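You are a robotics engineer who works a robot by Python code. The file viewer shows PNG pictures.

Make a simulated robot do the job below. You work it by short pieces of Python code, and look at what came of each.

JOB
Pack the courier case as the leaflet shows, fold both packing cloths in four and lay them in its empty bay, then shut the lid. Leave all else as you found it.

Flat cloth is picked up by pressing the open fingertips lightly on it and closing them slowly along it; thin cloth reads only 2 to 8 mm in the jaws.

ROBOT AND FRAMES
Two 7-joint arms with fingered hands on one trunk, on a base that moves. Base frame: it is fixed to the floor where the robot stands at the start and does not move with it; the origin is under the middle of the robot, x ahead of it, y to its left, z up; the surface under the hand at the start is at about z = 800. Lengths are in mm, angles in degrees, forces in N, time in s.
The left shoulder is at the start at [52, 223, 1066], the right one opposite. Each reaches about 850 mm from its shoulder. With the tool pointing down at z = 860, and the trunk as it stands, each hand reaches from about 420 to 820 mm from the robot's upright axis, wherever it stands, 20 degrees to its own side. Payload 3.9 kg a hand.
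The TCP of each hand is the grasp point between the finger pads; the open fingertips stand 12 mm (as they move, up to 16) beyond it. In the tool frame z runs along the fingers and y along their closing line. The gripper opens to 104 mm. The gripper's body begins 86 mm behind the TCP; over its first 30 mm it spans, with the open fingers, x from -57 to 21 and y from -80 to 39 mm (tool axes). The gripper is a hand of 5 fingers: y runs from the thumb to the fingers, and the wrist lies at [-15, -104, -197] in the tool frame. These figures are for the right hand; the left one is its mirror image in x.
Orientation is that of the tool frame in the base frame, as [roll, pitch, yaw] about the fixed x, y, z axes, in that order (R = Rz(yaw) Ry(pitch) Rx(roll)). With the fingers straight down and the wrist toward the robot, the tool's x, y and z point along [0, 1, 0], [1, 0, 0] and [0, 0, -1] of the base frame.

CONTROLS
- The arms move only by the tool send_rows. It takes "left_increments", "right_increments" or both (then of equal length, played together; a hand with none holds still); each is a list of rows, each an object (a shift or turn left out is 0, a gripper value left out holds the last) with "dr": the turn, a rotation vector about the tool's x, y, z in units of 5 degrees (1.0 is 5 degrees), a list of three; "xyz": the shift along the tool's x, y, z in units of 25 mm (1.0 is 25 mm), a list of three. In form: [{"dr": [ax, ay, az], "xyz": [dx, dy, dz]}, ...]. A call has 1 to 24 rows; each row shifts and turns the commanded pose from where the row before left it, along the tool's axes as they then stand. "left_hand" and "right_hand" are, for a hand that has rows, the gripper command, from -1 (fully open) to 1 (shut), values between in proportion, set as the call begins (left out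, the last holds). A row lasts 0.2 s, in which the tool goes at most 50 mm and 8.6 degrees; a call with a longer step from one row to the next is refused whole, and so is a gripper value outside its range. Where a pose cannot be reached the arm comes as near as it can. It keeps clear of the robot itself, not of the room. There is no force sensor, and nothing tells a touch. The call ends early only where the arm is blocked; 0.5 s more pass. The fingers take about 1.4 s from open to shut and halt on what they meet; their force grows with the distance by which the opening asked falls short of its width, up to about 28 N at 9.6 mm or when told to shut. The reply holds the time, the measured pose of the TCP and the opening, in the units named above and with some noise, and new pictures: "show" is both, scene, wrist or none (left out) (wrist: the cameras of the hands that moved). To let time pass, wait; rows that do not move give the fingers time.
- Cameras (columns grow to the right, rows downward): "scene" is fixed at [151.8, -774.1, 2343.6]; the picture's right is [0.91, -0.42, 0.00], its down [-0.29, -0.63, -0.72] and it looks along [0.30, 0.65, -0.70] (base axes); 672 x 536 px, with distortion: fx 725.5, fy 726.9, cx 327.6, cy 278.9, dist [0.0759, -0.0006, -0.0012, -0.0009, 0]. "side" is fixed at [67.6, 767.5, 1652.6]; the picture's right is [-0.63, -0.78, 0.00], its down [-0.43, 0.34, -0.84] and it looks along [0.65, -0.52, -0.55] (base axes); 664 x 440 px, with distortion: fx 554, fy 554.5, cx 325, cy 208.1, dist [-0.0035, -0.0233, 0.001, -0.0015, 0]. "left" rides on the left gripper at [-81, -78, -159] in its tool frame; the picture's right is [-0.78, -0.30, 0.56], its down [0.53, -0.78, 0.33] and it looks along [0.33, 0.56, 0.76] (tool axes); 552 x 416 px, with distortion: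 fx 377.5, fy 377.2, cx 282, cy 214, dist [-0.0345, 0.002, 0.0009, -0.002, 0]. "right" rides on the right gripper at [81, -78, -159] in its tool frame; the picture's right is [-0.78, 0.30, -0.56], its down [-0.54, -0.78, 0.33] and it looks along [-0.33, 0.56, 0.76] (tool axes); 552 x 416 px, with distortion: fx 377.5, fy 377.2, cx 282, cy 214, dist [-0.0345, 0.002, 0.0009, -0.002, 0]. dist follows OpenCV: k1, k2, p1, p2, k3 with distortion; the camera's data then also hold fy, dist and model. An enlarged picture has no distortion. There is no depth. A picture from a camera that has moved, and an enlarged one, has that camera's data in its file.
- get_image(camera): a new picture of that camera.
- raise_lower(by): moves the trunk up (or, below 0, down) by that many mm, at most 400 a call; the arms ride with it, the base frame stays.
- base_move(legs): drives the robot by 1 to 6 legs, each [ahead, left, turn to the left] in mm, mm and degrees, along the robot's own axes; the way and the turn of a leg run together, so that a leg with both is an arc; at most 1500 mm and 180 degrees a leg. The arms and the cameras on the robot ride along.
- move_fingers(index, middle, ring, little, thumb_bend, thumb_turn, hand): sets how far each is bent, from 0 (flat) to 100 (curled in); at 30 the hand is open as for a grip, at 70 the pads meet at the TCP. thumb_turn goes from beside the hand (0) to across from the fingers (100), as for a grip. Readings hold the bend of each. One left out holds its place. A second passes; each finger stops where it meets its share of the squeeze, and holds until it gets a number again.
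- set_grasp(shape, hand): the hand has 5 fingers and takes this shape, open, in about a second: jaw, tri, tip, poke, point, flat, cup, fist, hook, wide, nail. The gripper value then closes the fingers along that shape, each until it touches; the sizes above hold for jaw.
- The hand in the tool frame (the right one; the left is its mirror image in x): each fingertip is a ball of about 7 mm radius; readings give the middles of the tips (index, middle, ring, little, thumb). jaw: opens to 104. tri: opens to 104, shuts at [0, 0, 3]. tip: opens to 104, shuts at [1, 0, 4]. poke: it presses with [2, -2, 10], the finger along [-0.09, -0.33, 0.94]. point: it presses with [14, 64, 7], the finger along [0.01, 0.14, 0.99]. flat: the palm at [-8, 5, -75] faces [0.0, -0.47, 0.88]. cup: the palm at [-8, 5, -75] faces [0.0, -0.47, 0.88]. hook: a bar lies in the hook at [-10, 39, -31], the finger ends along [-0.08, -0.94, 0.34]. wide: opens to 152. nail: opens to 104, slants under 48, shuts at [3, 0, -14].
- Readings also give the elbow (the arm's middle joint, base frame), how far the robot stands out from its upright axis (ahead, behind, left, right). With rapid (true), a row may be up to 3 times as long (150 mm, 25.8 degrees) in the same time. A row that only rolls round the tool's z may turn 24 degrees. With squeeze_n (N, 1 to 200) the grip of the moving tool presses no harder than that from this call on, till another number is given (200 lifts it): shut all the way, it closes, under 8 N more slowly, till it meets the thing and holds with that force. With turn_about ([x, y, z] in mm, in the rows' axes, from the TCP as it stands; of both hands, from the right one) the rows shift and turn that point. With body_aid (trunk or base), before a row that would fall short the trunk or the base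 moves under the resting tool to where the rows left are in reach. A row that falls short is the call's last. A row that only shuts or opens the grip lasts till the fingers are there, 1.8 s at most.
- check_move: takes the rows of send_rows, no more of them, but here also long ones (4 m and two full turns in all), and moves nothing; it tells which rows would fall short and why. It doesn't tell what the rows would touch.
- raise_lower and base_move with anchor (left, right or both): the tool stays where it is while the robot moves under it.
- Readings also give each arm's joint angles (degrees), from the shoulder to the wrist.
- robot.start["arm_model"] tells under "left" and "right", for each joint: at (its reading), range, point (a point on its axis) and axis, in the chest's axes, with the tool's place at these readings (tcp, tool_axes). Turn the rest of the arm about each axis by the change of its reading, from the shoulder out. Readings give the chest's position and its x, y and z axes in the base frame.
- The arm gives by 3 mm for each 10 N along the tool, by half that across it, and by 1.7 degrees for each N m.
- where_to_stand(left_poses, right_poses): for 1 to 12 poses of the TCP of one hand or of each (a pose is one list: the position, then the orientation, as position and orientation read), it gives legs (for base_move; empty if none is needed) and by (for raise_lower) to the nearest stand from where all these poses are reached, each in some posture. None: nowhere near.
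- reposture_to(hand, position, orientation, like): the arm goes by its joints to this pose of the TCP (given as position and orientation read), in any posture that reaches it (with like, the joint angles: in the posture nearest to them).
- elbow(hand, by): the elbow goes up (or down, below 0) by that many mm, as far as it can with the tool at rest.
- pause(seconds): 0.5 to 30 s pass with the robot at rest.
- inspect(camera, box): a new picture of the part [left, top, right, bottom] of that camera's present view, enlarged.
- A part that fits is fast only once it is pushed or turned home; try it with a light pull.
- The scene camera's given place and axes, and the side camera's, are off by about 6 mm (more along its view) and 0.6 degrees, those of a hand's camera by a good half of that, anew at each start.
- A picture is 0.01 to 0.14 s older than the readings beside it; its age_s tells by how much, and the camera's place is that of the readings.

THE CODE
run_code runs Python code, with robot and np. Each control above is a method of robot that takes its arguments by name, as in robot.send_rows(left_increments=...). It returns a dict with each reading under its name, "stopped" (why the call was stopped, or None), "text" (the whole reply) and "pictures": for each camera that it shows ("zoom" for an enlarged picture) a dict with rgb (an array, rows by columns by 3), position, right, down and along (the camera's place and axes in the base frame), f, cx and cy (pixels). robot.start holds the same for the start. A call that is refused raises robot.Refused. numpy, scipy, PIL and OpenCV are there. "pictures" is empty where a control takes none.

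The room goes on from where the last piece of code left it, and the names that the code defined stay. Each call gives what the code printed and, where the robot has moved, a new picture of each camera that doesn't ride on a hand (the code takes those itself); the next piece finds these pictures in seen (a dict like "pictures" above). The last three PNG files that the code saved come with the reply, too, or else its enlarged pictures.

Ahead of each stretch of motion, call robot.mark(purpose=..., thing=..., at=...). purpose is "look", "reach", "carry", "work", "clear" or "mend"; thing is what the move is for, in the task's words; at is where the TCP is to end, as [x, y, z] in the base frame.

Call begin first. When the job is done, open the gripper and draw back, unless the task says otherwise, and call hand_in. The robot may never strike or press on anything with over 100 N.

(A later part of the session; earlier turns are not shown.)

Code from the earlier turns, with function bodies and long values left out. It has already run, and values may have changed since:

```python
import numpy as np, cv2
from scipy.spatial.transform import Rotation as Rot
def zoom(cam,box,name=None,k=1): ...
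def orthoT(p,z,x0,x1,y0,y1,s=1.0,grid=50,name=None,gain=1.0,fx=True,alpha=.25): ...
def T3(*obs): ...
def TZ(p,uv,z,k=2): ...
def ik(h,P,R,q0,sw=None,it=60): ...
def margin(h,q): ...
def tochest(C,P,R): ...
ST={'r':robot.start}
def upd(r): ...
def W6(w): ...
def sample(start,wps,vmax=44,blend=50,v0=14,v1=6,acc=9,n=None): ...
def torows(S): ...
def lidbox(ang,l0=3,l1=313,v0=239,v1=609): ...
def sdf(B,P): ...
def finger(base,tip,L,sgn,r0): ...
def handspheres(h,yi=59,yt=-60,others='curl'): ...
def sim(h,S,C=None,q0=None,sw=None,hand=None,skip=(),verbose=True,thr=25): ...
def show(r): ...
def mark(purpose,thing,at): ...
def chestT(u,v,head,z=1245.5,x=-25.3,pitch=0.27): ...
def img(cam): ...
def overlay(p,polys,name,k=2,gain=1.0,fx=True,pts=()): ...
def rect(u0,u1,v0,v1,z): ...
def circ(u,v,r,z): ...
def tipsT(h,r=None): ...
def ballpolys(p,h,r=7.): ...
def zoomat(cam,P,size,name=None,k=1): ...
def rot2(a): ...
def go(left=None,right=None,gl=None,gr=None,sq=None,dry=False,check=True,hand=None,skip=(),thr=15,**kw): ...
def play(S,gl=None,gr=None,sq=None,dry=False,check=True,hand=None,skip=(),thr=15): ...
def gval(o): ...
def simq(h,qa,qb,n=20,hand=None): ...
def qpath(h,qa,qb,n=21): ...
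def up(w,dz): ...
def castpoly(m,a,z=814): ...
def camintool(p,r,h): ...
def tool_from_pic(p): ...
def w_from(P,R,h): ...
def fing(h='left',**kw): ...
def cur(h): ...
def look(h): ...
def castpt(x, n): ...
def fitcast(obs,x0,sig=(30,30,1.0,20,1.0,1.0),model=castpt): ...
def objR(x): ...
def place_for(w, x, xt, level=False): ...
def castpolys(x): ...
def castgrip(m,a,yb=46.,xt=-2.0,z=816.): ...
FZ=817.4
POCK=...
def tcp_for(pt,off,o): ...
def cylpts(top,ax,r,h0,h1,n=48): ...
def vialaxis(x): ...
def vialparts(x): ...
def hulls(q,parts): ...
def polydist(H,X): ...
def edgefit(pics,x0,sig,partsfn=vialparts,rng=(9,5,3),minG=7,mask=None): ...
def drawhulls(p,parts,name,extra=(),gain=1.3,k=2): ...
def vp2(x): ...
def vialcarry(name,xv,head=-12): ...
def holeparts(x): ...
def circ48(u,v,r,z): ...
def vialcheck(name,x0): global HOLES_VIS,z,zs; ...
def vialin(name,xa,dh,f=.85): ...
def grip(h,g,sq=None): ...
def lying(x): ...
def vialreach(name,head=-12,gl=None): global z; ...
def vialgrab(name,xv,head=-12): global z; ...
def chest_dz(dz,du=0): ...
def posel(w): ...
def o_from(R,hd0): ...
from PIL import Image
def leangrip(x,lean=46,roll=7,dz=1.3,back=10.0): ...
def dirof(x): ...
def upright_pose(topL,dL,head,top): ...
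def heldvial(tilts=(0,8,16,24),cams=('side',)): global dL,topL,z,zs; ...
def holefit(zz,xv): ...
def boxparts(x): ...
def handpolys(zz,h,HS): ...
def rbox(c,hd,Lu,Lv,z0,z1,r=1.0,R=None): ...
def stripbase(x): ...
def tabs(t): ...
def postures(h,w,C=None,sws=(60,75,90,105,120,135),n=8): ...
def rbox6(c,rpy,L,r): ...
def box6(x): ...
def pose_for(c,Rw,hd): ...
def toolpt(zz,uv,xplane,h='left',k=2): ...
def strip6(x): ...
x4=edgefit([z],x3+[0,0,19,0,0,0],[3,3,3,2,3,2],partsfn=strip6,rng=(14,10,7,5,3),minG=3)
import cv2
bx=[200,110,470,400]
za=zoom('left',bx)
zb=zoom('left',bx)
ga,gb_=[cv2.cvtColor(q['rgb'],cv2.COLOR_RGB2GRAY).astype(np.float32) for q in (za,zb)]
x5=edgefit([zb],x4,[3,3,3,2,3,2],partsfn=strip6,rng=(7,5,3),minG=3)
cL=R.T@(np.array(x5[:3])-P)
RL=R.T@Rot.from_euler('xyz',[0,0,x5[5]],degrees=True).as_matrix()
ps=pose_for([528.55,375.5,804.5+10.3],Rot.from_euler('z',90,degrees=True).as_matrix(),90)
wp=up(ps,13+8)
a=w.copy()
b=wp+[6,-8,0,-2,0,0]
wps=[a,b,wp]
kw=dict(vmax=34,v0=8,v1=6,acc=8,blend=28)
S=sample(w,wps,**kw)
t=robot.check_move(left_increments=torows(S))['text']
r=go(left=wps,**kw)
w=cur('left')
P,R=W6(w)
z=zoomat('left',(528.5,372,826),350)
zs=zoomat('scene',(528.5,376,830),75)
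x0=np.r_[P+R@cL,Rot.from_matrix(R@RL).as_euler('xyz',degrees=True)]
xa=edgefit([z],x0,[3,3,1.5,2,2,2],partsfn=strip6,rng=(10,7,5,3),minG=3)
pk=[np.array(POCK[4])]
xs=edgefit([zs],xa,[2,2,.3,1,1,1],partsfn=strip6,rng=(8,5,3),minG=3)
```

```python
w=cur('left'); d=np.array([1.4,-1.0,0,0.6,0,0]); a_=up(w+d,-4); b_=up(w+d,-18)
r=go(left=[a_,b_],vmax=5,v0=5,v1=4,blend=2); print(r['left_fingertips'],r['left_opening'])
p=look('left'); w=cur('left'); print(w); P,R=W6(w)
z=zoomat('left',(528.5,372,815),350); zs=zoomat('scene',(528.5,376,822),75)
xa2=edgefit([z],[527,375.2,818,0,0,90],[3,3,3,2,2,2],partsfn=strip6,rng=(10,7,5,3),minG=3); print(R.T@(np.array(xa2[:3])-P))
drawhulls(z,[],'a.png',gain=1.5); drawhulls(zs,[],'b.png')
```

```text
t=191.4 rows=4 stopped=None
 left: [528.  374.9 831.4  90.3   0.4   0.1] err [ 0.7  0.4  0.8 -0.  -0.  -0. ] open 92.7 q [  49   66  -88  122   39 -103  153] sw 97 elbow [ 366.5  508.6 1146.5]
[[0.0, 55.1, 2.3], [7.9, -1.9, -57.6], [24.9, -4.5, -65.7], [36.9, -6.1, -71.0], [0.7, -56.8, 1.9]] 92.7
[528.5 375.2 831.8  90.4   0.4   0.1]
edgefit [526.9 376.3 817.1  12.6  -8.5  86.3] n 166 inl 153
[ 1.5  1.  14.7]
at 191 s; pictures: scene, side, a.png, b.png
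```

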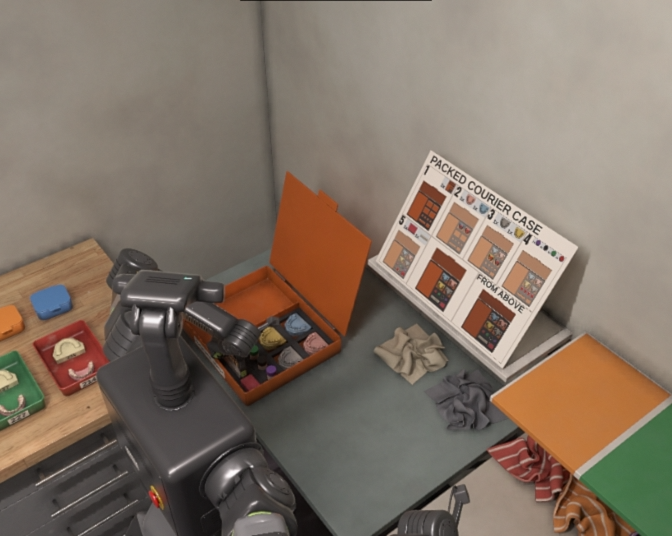

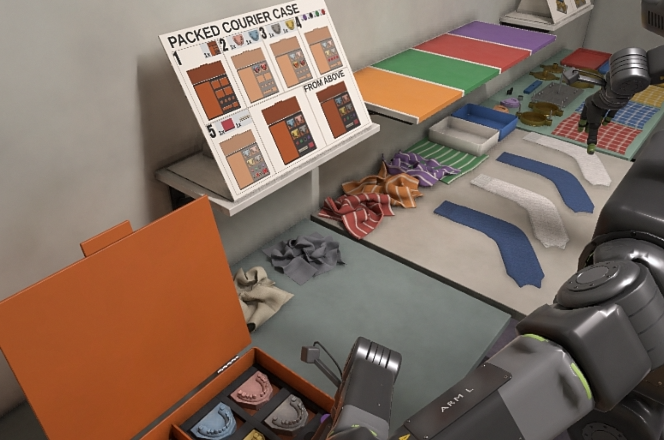

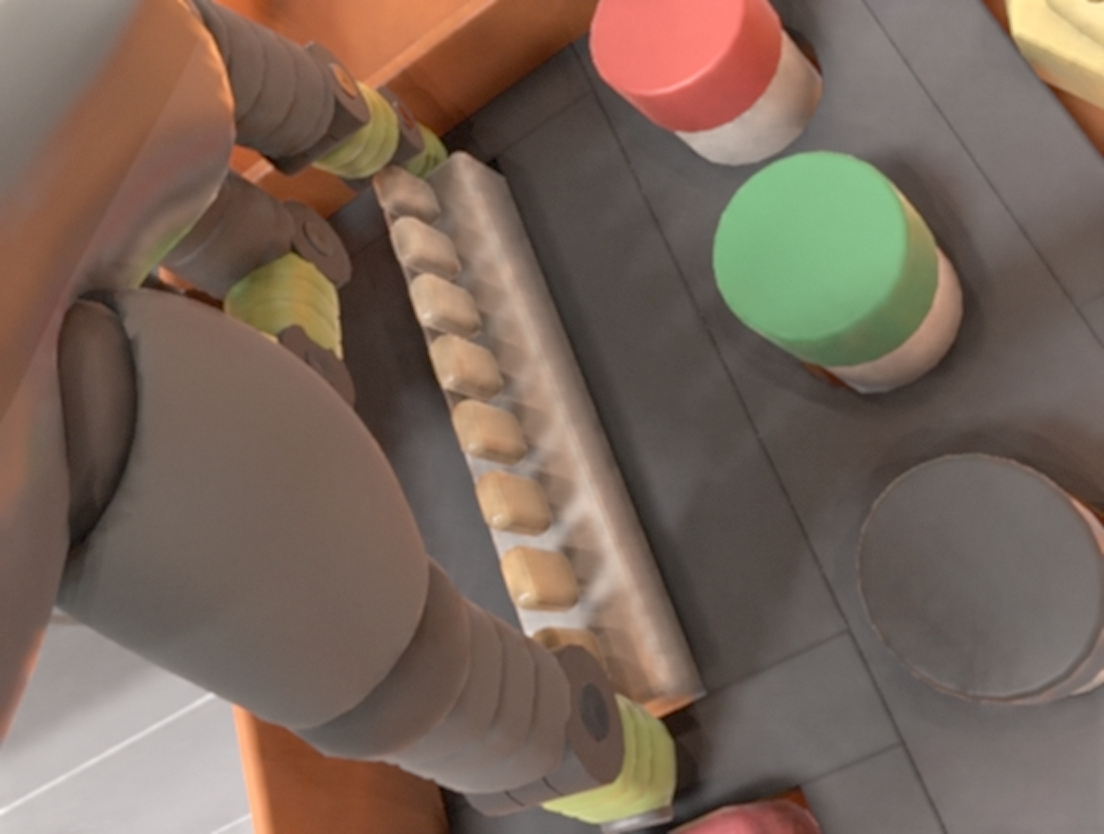

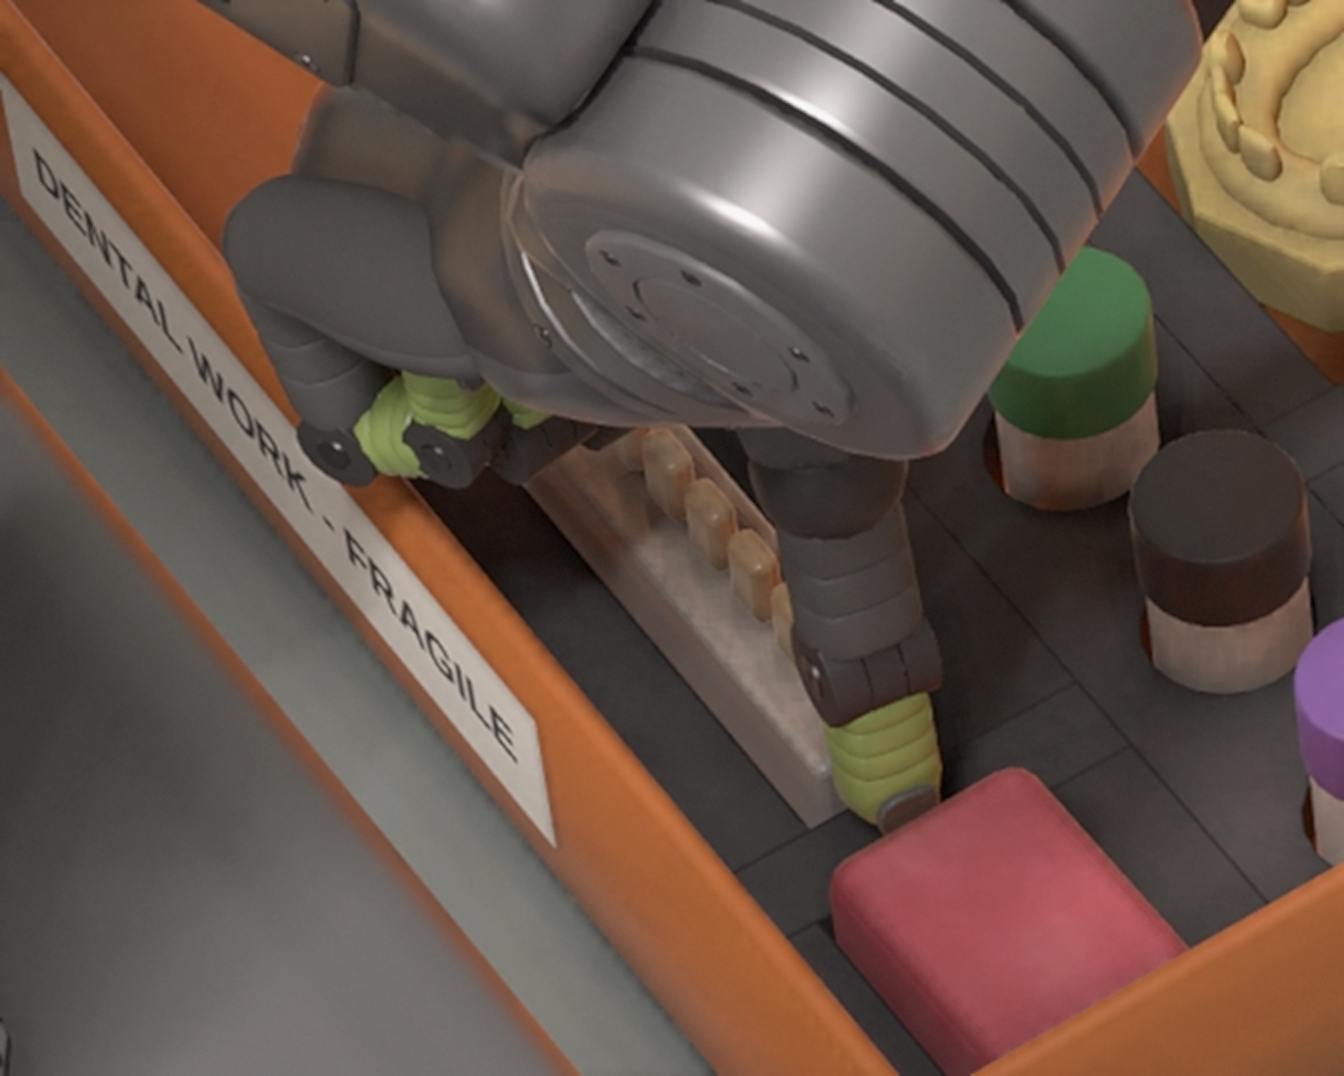

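```python
mark('clear','shade strip',up(cur('left'),70))
r=grip('left',gval(102.5)); print(r['left_fingertips'])
p=look('left'); w=cur('left'); print(w)
z=zoomat('left',(528.5,372,815),350); zs=zoomat('scene',(528.5,376,822),75)
drawhulls(z,[],'a.png',gain=1.5); drawhulls(zs,strip6([528.55,375.7,814.8,0,0,90]),'b.png')
```

```text
t 192.5 None open 95.4 [-0.1 56.8  3.5] [  1.3 -60.1   1.8]
[[-0.1, 56.8, 3.5], [7.9, -1.9, -57.6], [24.9, -4.5, -65.7], [36.9, -6.1, -71.0], [1.3, -60.1, 1.8]]
[529.1 373.7 831.3  90.4   0.3  -0. ]
at 193 s; pictures: scene, side, a.png, b.png
```

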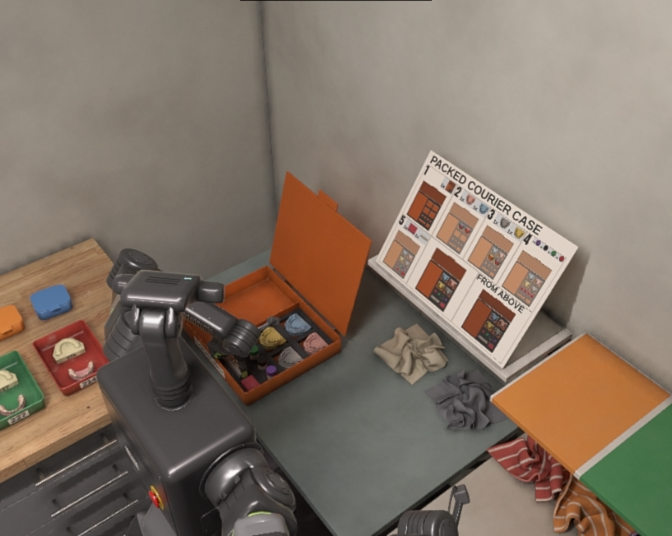

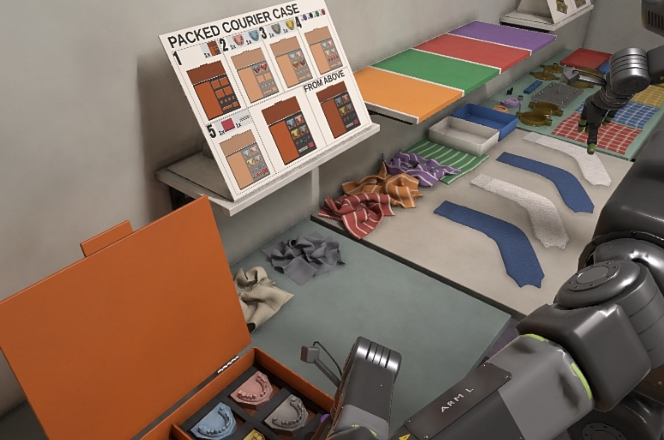

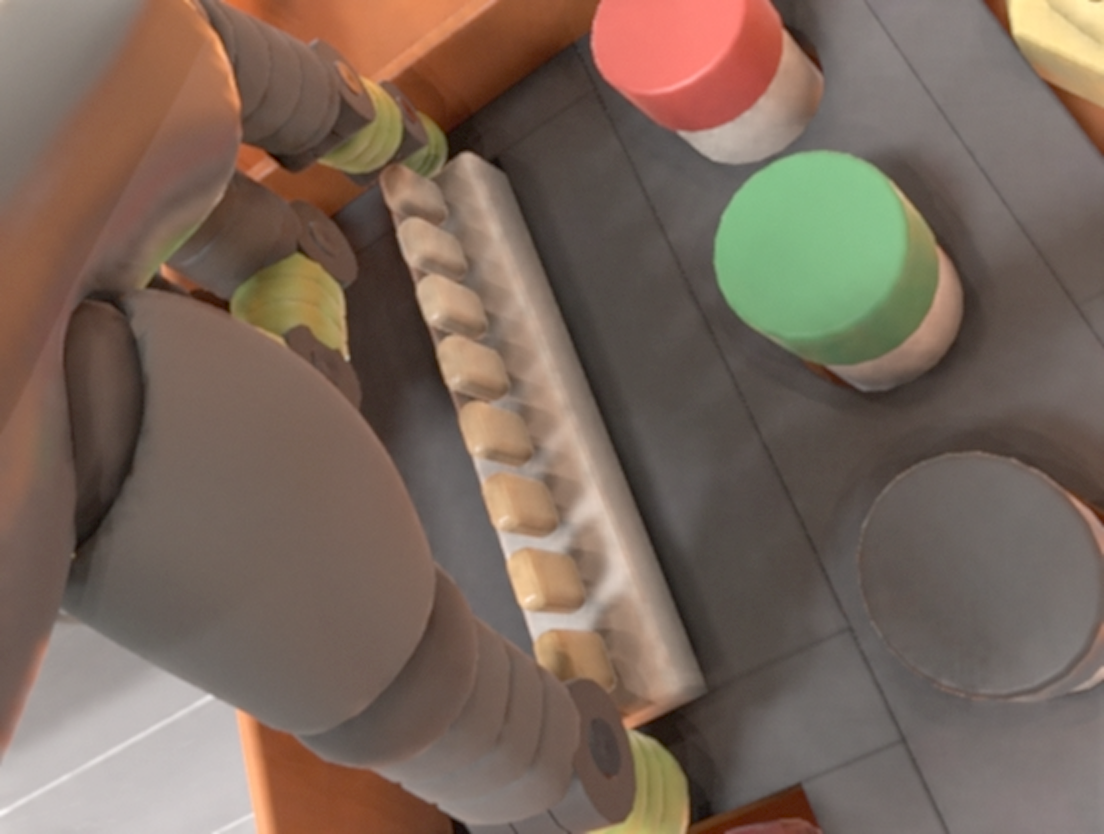

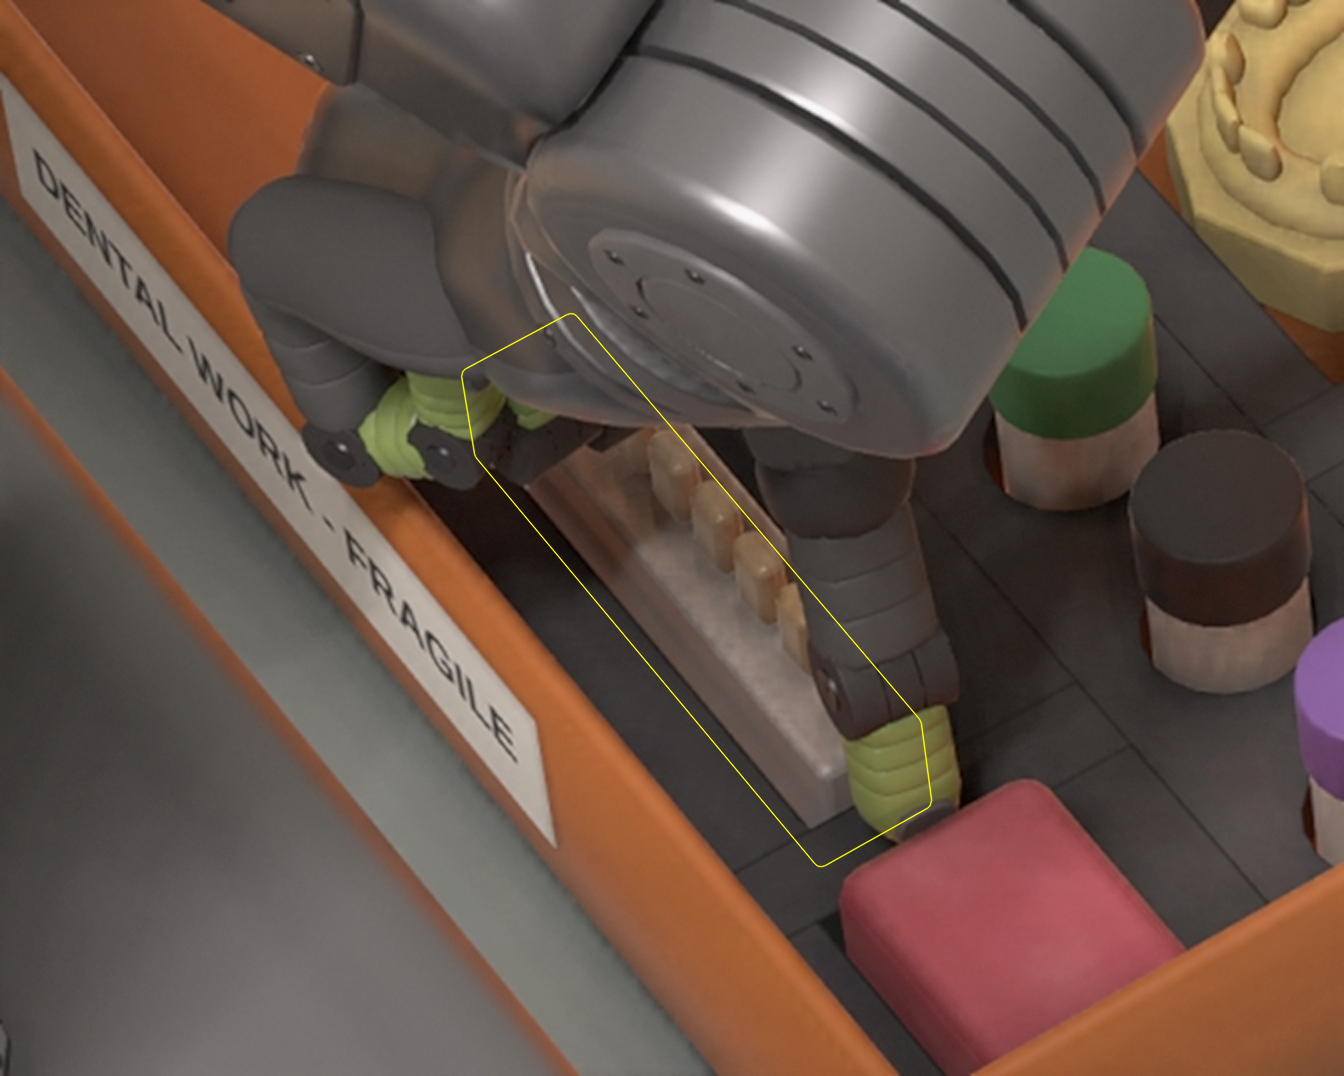

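```python
cg1=zoomat('scene',(945,-85,810),105,name='a.png',k=2); cg2=zoomat('side',(945,-85,810),105,name='b.png',k=2)
cb1=zoomat('scene',(945,110,810),105,name='c.png',k=2)
```

```text
at 193 s; pictures: a.png, b.png, c.png
```

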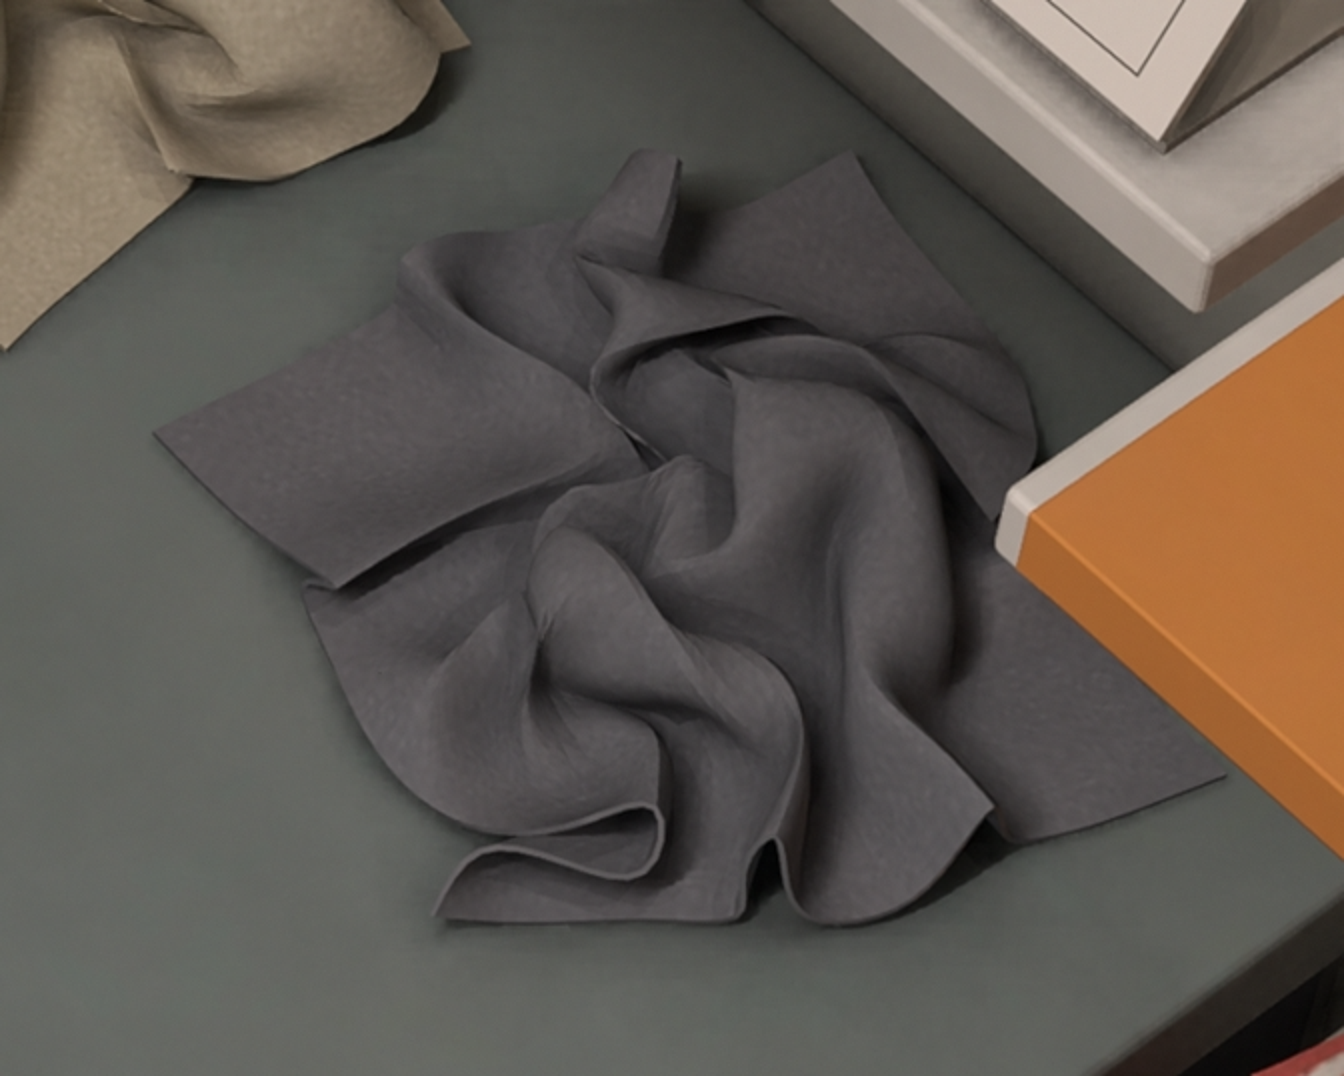

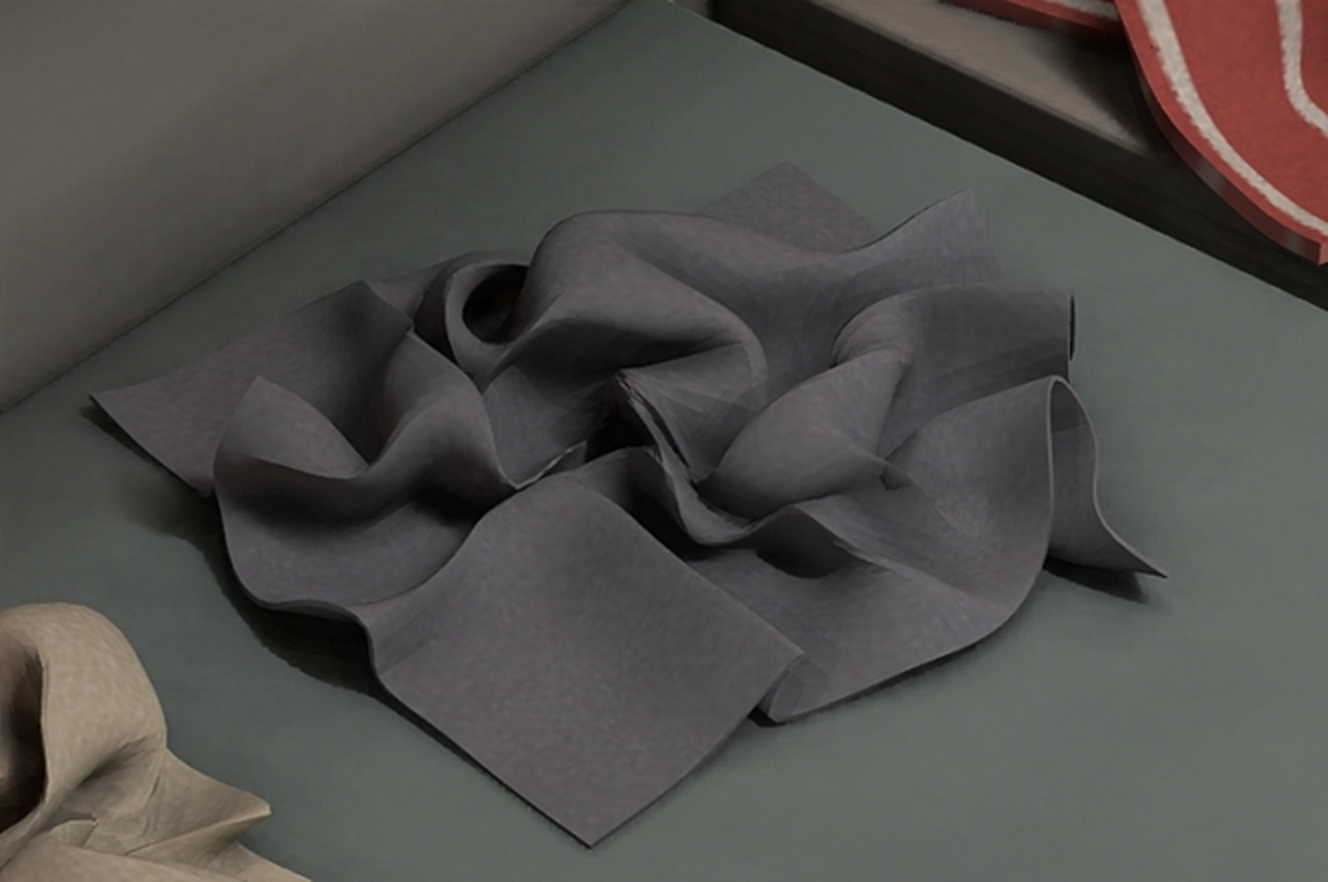

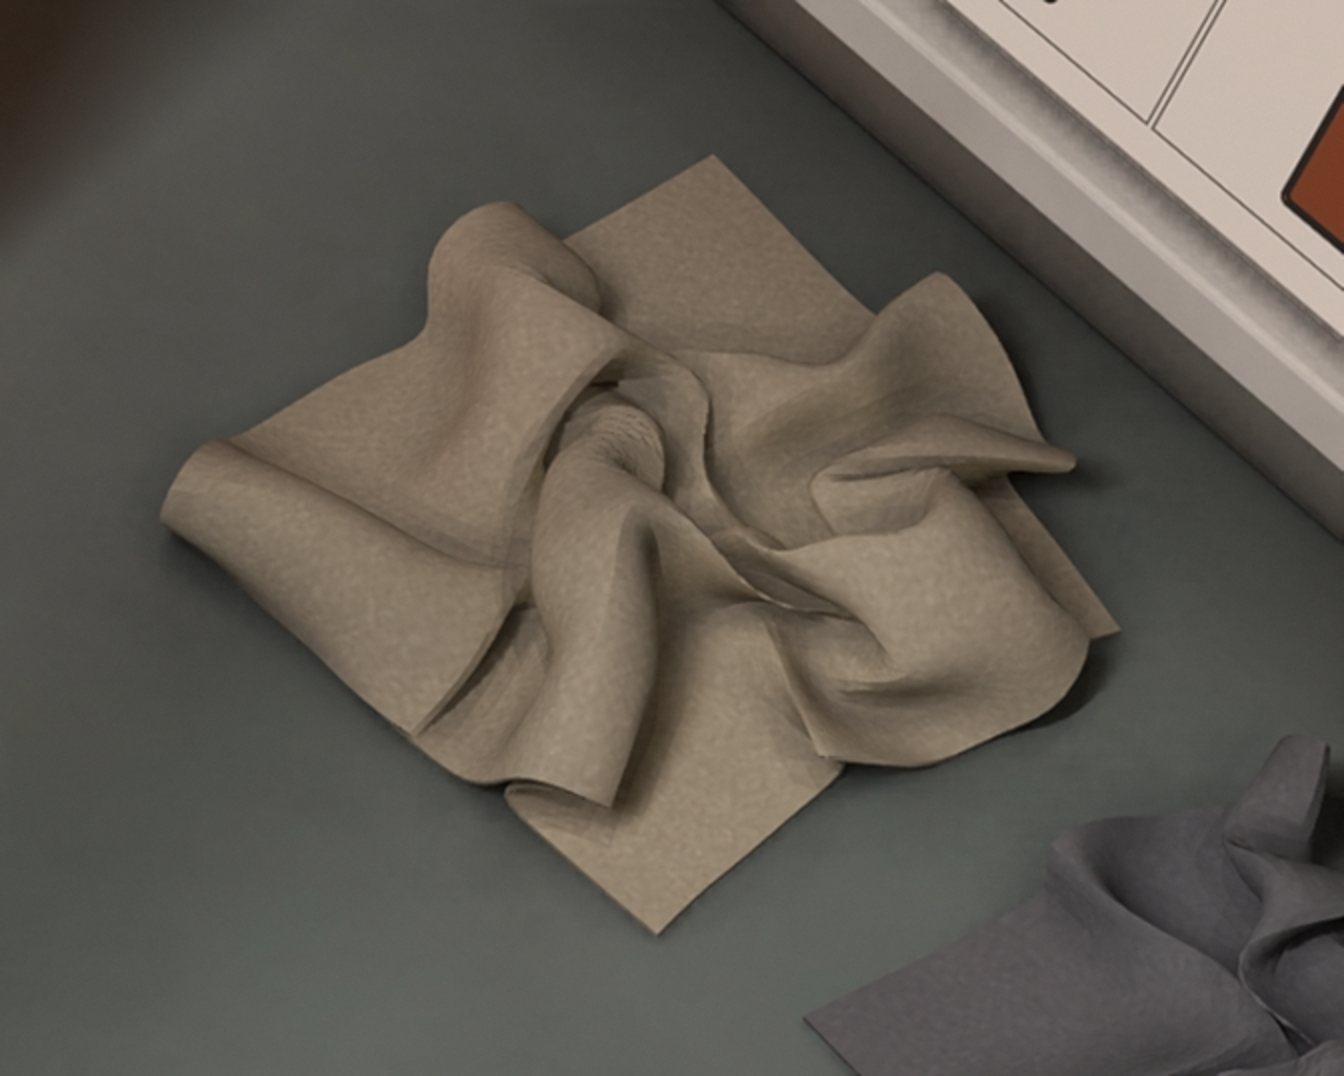

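```python
def t3(a,b): 
    X=T3((cg1,a,2),(cg2,b,2)); return X[0],np.round(np.abs(X[1]).max(),1)
pairs={'A':((154,432),(590,847)),'f1':((340,587),(802,654)),'f2':((305,590),(775,722)),'m':((480,832),(990,635)),'top':((650,805),(1056,378)),'B':((435,915),(1166,576)),'FL':((855,152),(91,396)),'FR':((1226,775),(785,161)),'r1':((775,840),(1072,292)),'r2':((993,806),(970,190)),'l1':((680,158),(259,377))}
G={}
for k,(a_,b_) in pairs.items(): G[k],e=t3(a_,b_); print(k,G[k],e)
pl=[G['A'],G['f1'],G['f2'],TZ(cg1,(365,740),803),G['m'],TZ(cg1,(560,830),815),G['top'],TZ(cg1,(655,865),822),TZ(cg1,(620,877),816),TZ(cg1,(500,848),812),G['B']]
print('near edge',sum(np.linalg.norm(np.diff(pl,axis=0),axis=1)))
for k,uv in {'NR':(657,934),'FL':(713,154),'FR':(1120,630),'NLroll':(160,515),'NLtop':(215,440),'p1':(415,737),'p2':(505,793),'p3':(610,806)}.items(): print('beige',k,TZ(cb1,uv,802))
cb2=zoomat('side',(925,90,810),90,name='b.png',k=2)
orthoT(cb1,803,840,1066,0,230,s=4.5,grid=20,name='a.png',gain=1.2)
zz=zoomat('scene',(872,175,810),40,name='c.png',k=2)
```

```text
A [887.3   5.5 800.8] 0.5
f1 [884.1 -51.5 812.3] 0.8
f2 [883.8 -42.8 801.8] 1.4
m [ 878.4 -101.1  789.3] 1.7
top [ 887.6 -133.2  828. ] 0.4
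B [ 848.1 -117.9  808.2] 0.0
FL [1051.7  -30.6  804.2] 0.9
FR [1000.  -184.9  800.8] 0.2
r1 [ 900.1 -154.5  830.5] 0.3
r2 [ 941.1 -173.   826.9] 0.7
l1 [999.4 -26.1 836.8] 1.0
near edge 255.02261529537847
beige NR [876.8  39.3 802. ]
beige FL [1032.3  195.6  802. ]
beige FR [1009.5   40.7  802. ]
beige NLroll [866.6 188.7 802. ]
beige NLtop [889.7 197.9 802. ]
beige p1 [870.7 109.  802. ]
beige p2 [876.   86.2 802. ]
beige p3 [891.3  70.4 802. ]
at 193 s; pictures: b.png, a.png, c.png
```

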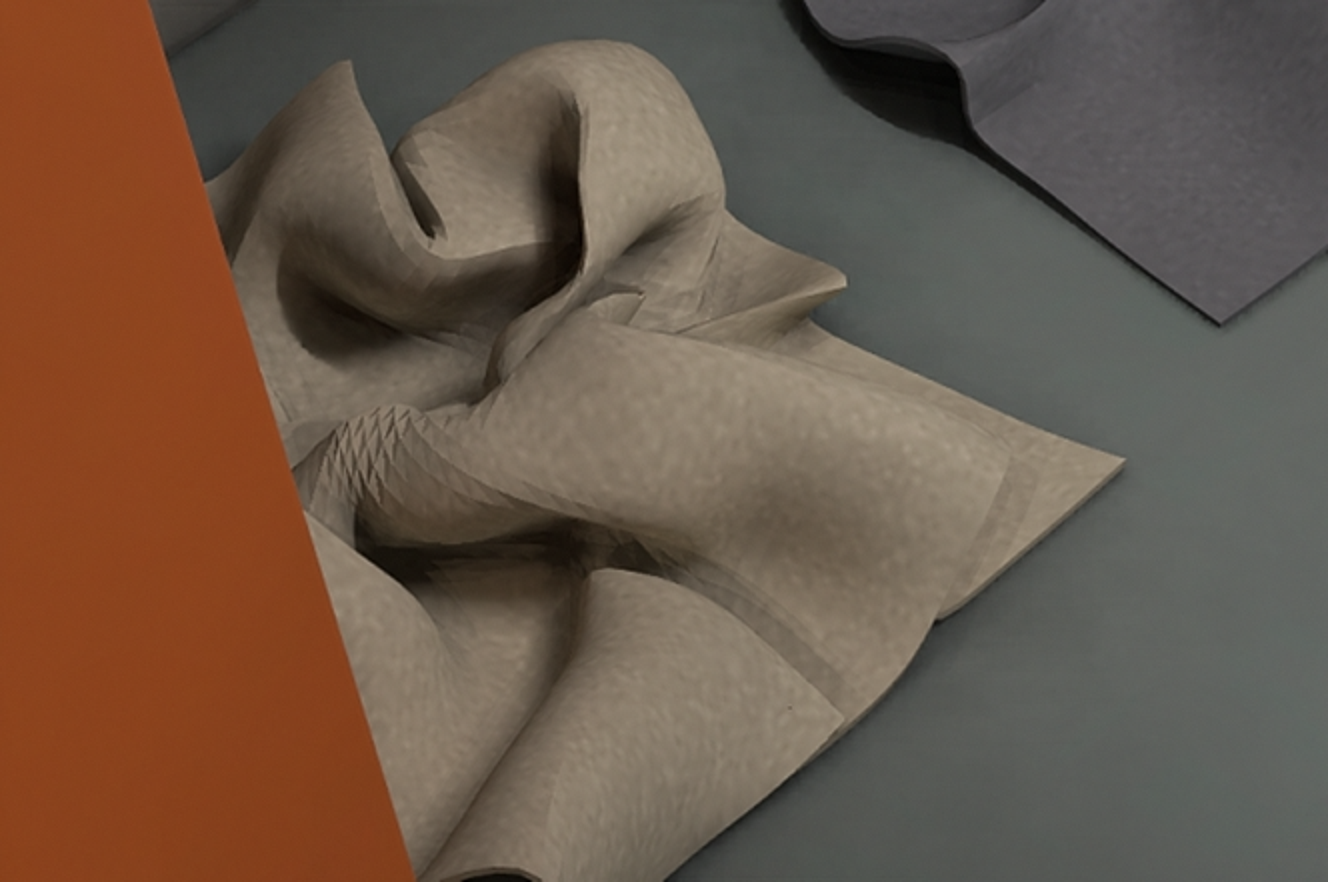

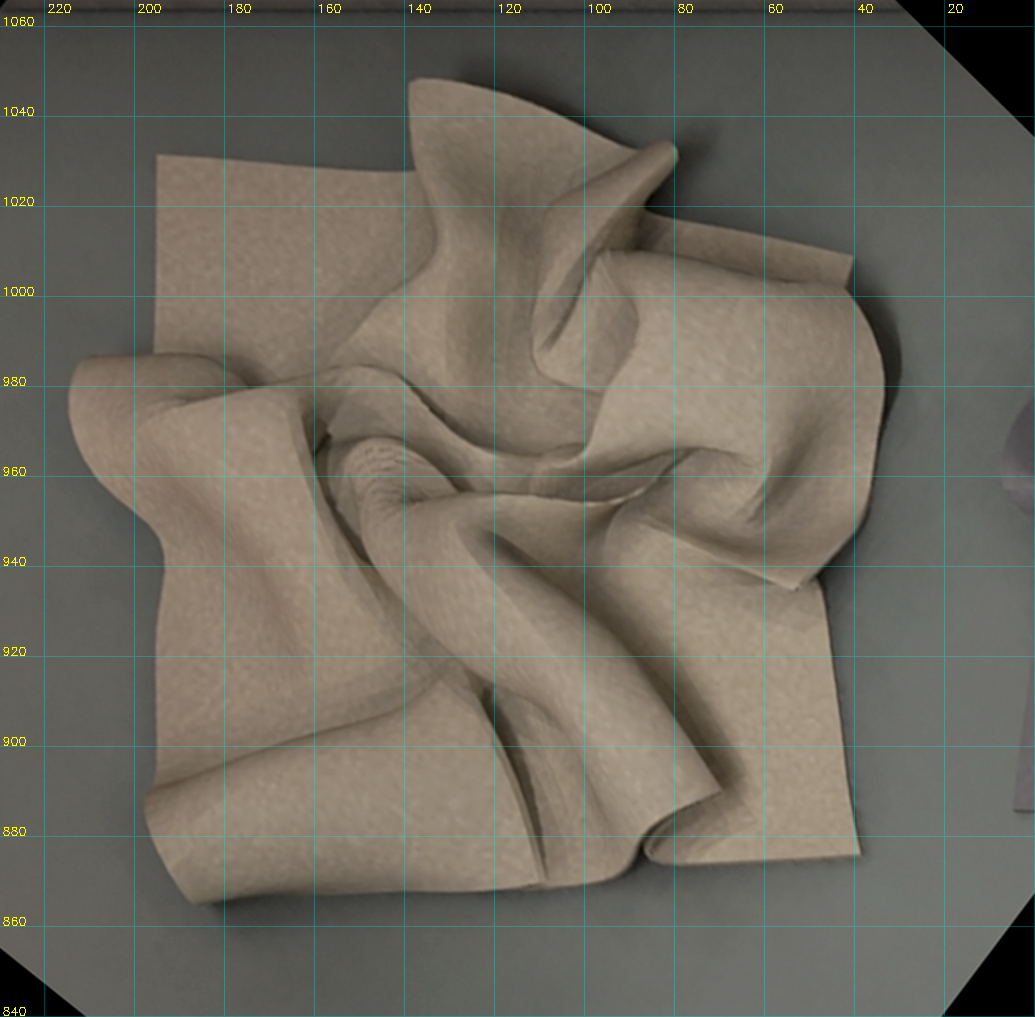

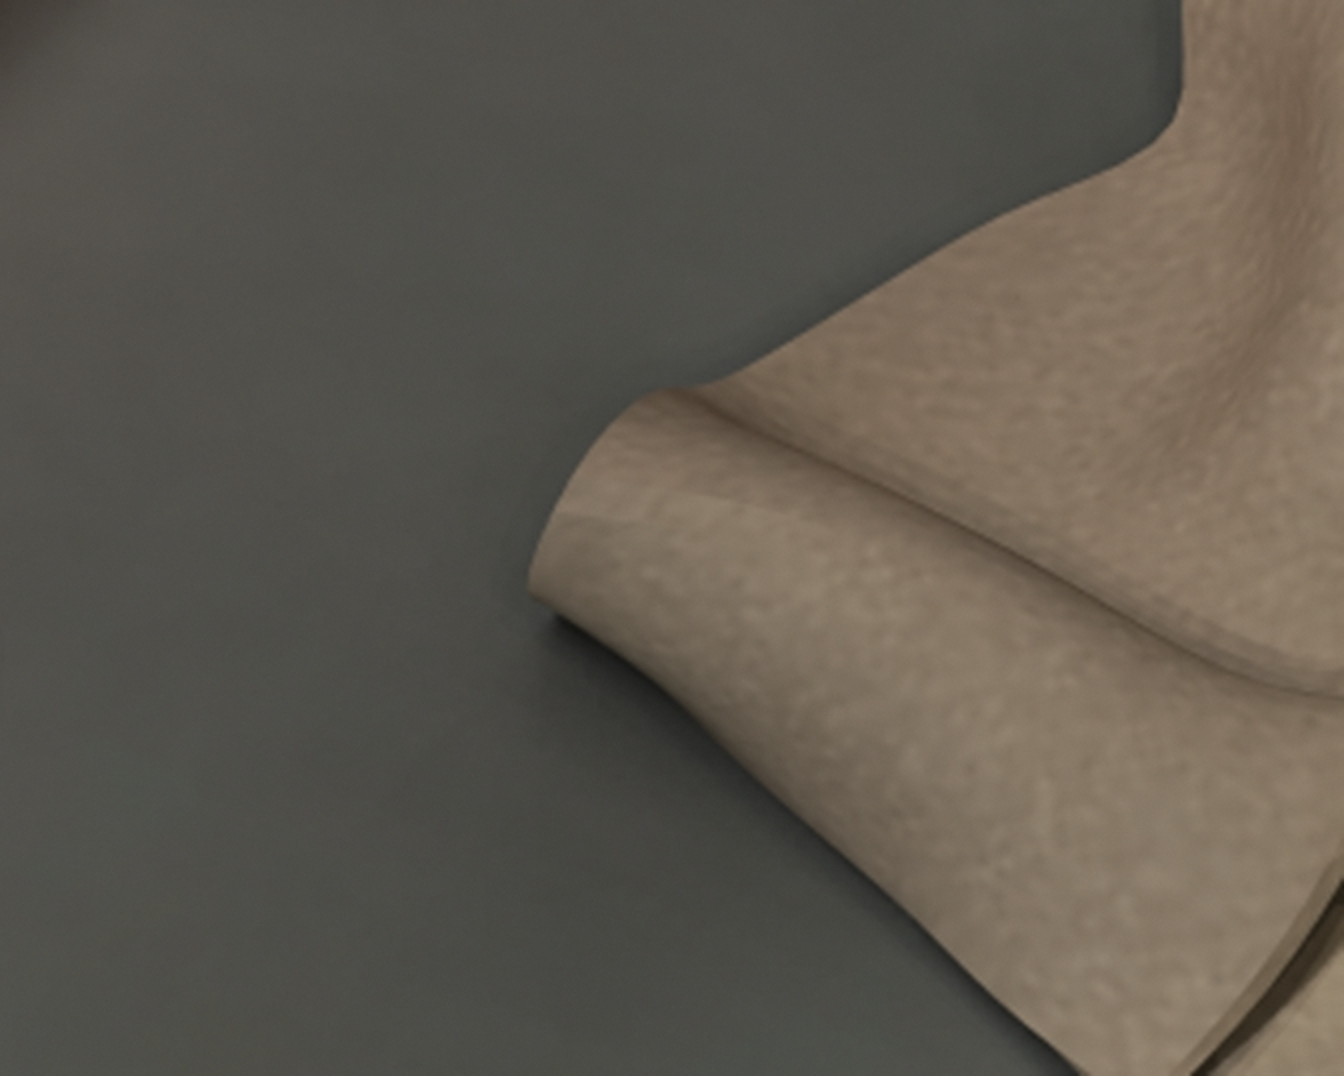

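```python
print(ST['r']['right_joint angles'],cur('right'))
for nm,h,w in (('A','left',[908,-17,815,-20,0,0]),('B','right',[860,-100,815,40,0,0]),('ready','right',[620,-270,960,10,0,0]),('hang','right',[640,-105,1060,30,10,0]),('fold','right',[620,-105,820,30,0,0])):
    print(nm); [print('  ',o) for o in postures(h,np.array(w,float),sws=(50,70,90,110))]
```

```text
[37.8, 130.5, -48.9, 134.5, -110.1, 63.3, -85.3] [ 480.2 -540.  1100.2  -64.8    0.2    0.2]
A
B
   (50, 37, array([ 52.,  14., -51.,  51.,  56., -49., -19.]))
   (50, 11, array([  52.,   14.,  -51.,   51., -124.,   49.,  161.]))
   (70, 5, array([  59.,   18.,  -71.,   51., -110.,   41.,  167.]))
   (70, 41, array([ 59.,  18., -71.,  51.,  70., -41., -13.]))
   (90, 2, array([ 68.,  19., -92.,  51., -95.,  33., 170.]))
   (90, 42, array([ 68.,  19., -92.,  51.,  85., -33., -10.]))
   (110, 34, array([  76.,   17., -113.,   51.,  105.,  -24.,  -12.]))
   (110, 4, array([  76.,   17., -113.,   51.,  -75.,   24.,  168.]))
ready
   (50, 11, array([  8.,  47.,  -9., 133.,  38., -86.,  27.]))
   (50, 11, array([   8.,   47.,   -9.,  133., -142.,   86., -153.]))
   (70, 11, array([ 17.,  63., -26., 133.,  42., -74.,  42.]))
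   (70, 11, array([  17.,   63.,  -26.,  133., -138.,   74., -138.]))
   (90, 11, array([ 56.,  76., -72., 133.,  43., -61.,  57.]))
   (90, 11, array([  56.,   76.,  -72.,  133., -137.,   61., -123.]))
   (110, 2, array([-64., 110.,  40., 133.,  39., -48.,  74.]))
   (110, 7, array([ 116.,   70., -140.,  133.,   39.,  -48.,   74.]))
   (110, 2, array([ -64.,  110.,   40.,  133., -141.,   48., -106.]))
hang
   (50, 9, array([ 43.,  37., -38., 135.,  42., -90.,  35.]))
   (50, 9, array([  43.,   37.,  -38.,  135., -138.,   90., -145.]))
   (70, 9, array([ 62.,  49., -60., 135.,  47., -77.,  49.]))
   (70, 9, array([  62.,   49.,  -60.,  135., -133.,   77., -131.]))
   (90, 9, array([ 89.,  53., -91., 135.,  48., -63.,  62.]))
   (90, 9, array([  89.,   53.,  -91.,  135., -132.,   63., -118.]))
   (110, 9, array([ 116.,   48., -121.,  135., -135.,   49., -102.]))
   (110, 9, array([ 116.,   48., -121.,  135.,   45.,  -49.,   78.]))
   (110, 2, array([-64., 132.,  59., 135.,  45., -49.,  78.]))
   (110, 2, array([ -64.,  132.,   59.,  135., -135.,   49., -102.]))
fold
   (50, 5, array([  19.,   36.,  -49.,  116., -159.,   65., -152.]))
   (50, 28, array([ 19.,  36., -49., 116.,  21., -65.,  28.]))
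   (70, 28, array([ 38.,  44., -73., 116.,  22., -59.,  46.]))
   (70, 6, array([  38.,   44.,  -73.,  116., -158.,   59., -134.]))
   (90, 4, array([  60.,   45., -101.,  116., -160.,   52., -114.]))
   (90, 28, array([  60.,   45., -101.,  116.,   20.,  -52.,   66.]))
   (110, 21, array([  80.,   38., -126.,  116.,   16.,  -47.,   88.]))
at 193 s; pictures: none, as the robot has not moved
```

```python
def good(h,w,C,sws=(50,70,90,110)):
    P,R=W6(np.array(w,float)); out=[]
    for sw in sws:
        q,e=ik(h,*tochest(C,P,R),np.array([45,45,-60,100,45,-55,30.]),sw)
        out.append('   --   ' if e>5e-3 else f"{margin(h,q).min():3.0f}(j{margin(h,q).argmin()+1}) q4={q[3]:.0f}")
    return out
for dz in (0,-45,-90,-130):
    C=chest_dz(dz); print('dz',dz)
    for nm,h,w in (('A','left',[908,-17,815,-20,0,0]),('A p10','left',[908,-17,815,-20,10,0]),('bNR','right',[897,60,815,30,0,0]),('bNL','left',[885,168,815,0,0,0]),('B','right',[860,-100,815,40,0,0]),('hang','right',[660,-105,1055,25,0,0]),('hang p20','right',[680,-105,1055,25,20,0]),('fold','right',[620,-105,820,25,0,0]),('bay','left',[600,525,830,0,0,0]),('bayhi','left',[600,525,1000,0,0,0])):
        print('  ',nm.ljust(9),good(h,w,C))
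```

```text
dz 0
   A         ['   --   ', '   --   ', '   --   ', '   --   ']
   A p10     [' 21(j2) q4=36', ' 23(j2) q4=36', ' 24(j2) q4=36', ' 22(j2) q4=36']
   bNR       ['   --   ', '   --   ', '   --   ', '   --   ']
   bNL       [' 40(j2) q4=56', ' 45(j2) q4=56', ' 46(j2) q4=56', ' 34(j3) q4=56']
   B         [' 38(j2) q4=52', ' 42(j2) q4=52', ' 43(j2) q4=52', ' 34(j3) q4=52']
   hang      [' 15(j6) q4=126', ' 18(j4) q4=126', ' 18(j4) q4=126', ' 18(j4) q4=126']
   hang p20  [' 10(j4) q4=134', ' 10(j4) q4=134', ' 10(j4) q4=134', ' 10(j4) q4=134']
   fold      [' 27(j4) q4=117', ' 27(j4) q4=117', ' 27(j4) q4=117', ' 21(j3) q4=117']
   bay       [' 50(j4) q4=94', ' 44(j1) q4=94', ' 37(j1) q4=94', ' 32(j1) q4=94']
   bayhi     [' 34(j6) q4=107', ' 32(j1) q4=107', ' -7(j1) q4=107', ' 37(j4) q4=107']
dz -45
   A         [' 21(j2) q4=38', ' 23(j2) q4=38', ' 24(j2) q4=38', ' 22(j2) q4=38']
   A p10     [' 27(j2) q4=52', ' 30(j2) q4=52', ' 30(j2) q4=52', ' 28(j2) q4=52']
   bNR       [' 13(j2) q4=29', ' 15(j2) q4=29', ' 16(j2) q4=29', ' 14(j2) q4=29']
   bNL       [' 44(j2) q4=67', ' 49(j2) q4=67', ' 51(j2) q4=67', ' 34(j3) q4=67']
   B         [' 41(j2) q4=63', ' 47(j2) q4=63', ' 48(j2) q4=63', ' 33(j3) q4=63']
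   hang      ['  9(j6) q4=127', ' 17(j4) q4=127', ' 17(j4) q4=127', ' 17(j4) q4=127']
   hang p20  ['  8(j4) q4=136', '  8(j4) q4=136', '  8(j4) q4=136', '  8(j4) q4=136']
   fold      [' 19(j4) q4=125', ' 19(j4) q4=125', ' 19(j4) q4=125', ' 19(j4) q4=125']
   bay       [' 43(j4) q4=101', ' 39(j1) q4=101', ' 24(j1) q4=101', ' 20(j3) q4=101']
   bayhi     [' 31(j6) q4=109', ' 23(j1) q4=109', '-26(j1) q4=109', ' 35(j4) q4=109']
dz -90
   A         [' 25(j2) q4=51', ' 28(j2) q4=51', ' 29(j2) q4=51', ' 27(j2) q4=51']
   A p10     [' 30(j2) q4=62', ' 34(j2) q4=62', ' 35(j2) q4=62', ' 32(j2) q4=62']
   bNR       [' 19(j2) q4=44', ' 22(j2) q4=44', ' 22(j2) q4=44', ' 21(j2) q4=44']
   bNL       [' 45(j6) q4=75', ' 52(j6) q4=75', ' 55(j2) q4=75', ' 33(j3) q4=75']
   B         [' 44(j2) q4=72', ' 50(j2) q4=72', ' 52(j2) q4=72', ' 33(j3) q4=72']
   hang      ['  3(j6) q4=127', ' 17(j4) q4=127', ' 17(j4) q4=127', ' 17(j4) q4=127']
   hang p20  ['  7(j4) q4=137', '  7(j4) q4=137', '  7(j4) q4=137', '  7(j4) q4=137']
   fold      [' 12(j4) q4=132', ' 12(j4) q4=132', ' 12(j4) q4=132', ' 12(j4) q4=132']
   bay       [' 38(j4) q4=106', ' 33(j1) q4=106', '  8(j1) q4=106', ' 38(j4) q4=106']
   bayhi     [' 28(j6) q4=110', ' 10(j1) q4=110', '-41(j1) q4=110', ' 29(j2) q4=110']
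dz -130
   A         [' 27(j2) q4=59', ' 31(j2) q4=59', ' 32(j2) q4=59', ' 31(j2) q4=59']
   A p10     [' 31(j2) q4=69', ' 36(j2) q4=69', ' 38(j2) q4=69', ' 35(j2) q4=69']
   bNR       [' 21(j2) q4=53', ' 25(j2) q4=53', ' 26(j2) q4=53', ' 24(j2) q4=53']
   bNL       [' 39(j6) q4=81', ' 47(j6) q4=81', ' 56(j6) q4=81', ' 33(j3) q4=81']
   B         [' 46(j2) q4=78', ' 52(j2) q4=78', ' 55(j2) q4=78', ' 33(j3) q4=78']
   hang      [' -1(j6) q4=125', ' 16(j6) q4=125', ' 19(j4) q4=125', ' 19(j4) q4=125']
   hang p20  ['  7(j4) q4=137', '  7(j4) q4=137', '  7(j4) q4=137', '  7(j4) q4=137']
   fold      ['  7(j4) q4=137', '  7(j4) q4=137', '  7(j4) q4=137', '  7(j4) q4=137']
   bay       [' 34(j4) q4=110', ' 27(j1) q4=110', ' -7(j1) q4=110', ' 34(j4) q4=110']
   bayhi     [' 26(j6) q4=109', ' -6(j1) q4=109', '-49(j1) q4=109', ' 23(j2) q4=109']
at 193 s; pictures: none, as the robot has not moved
```

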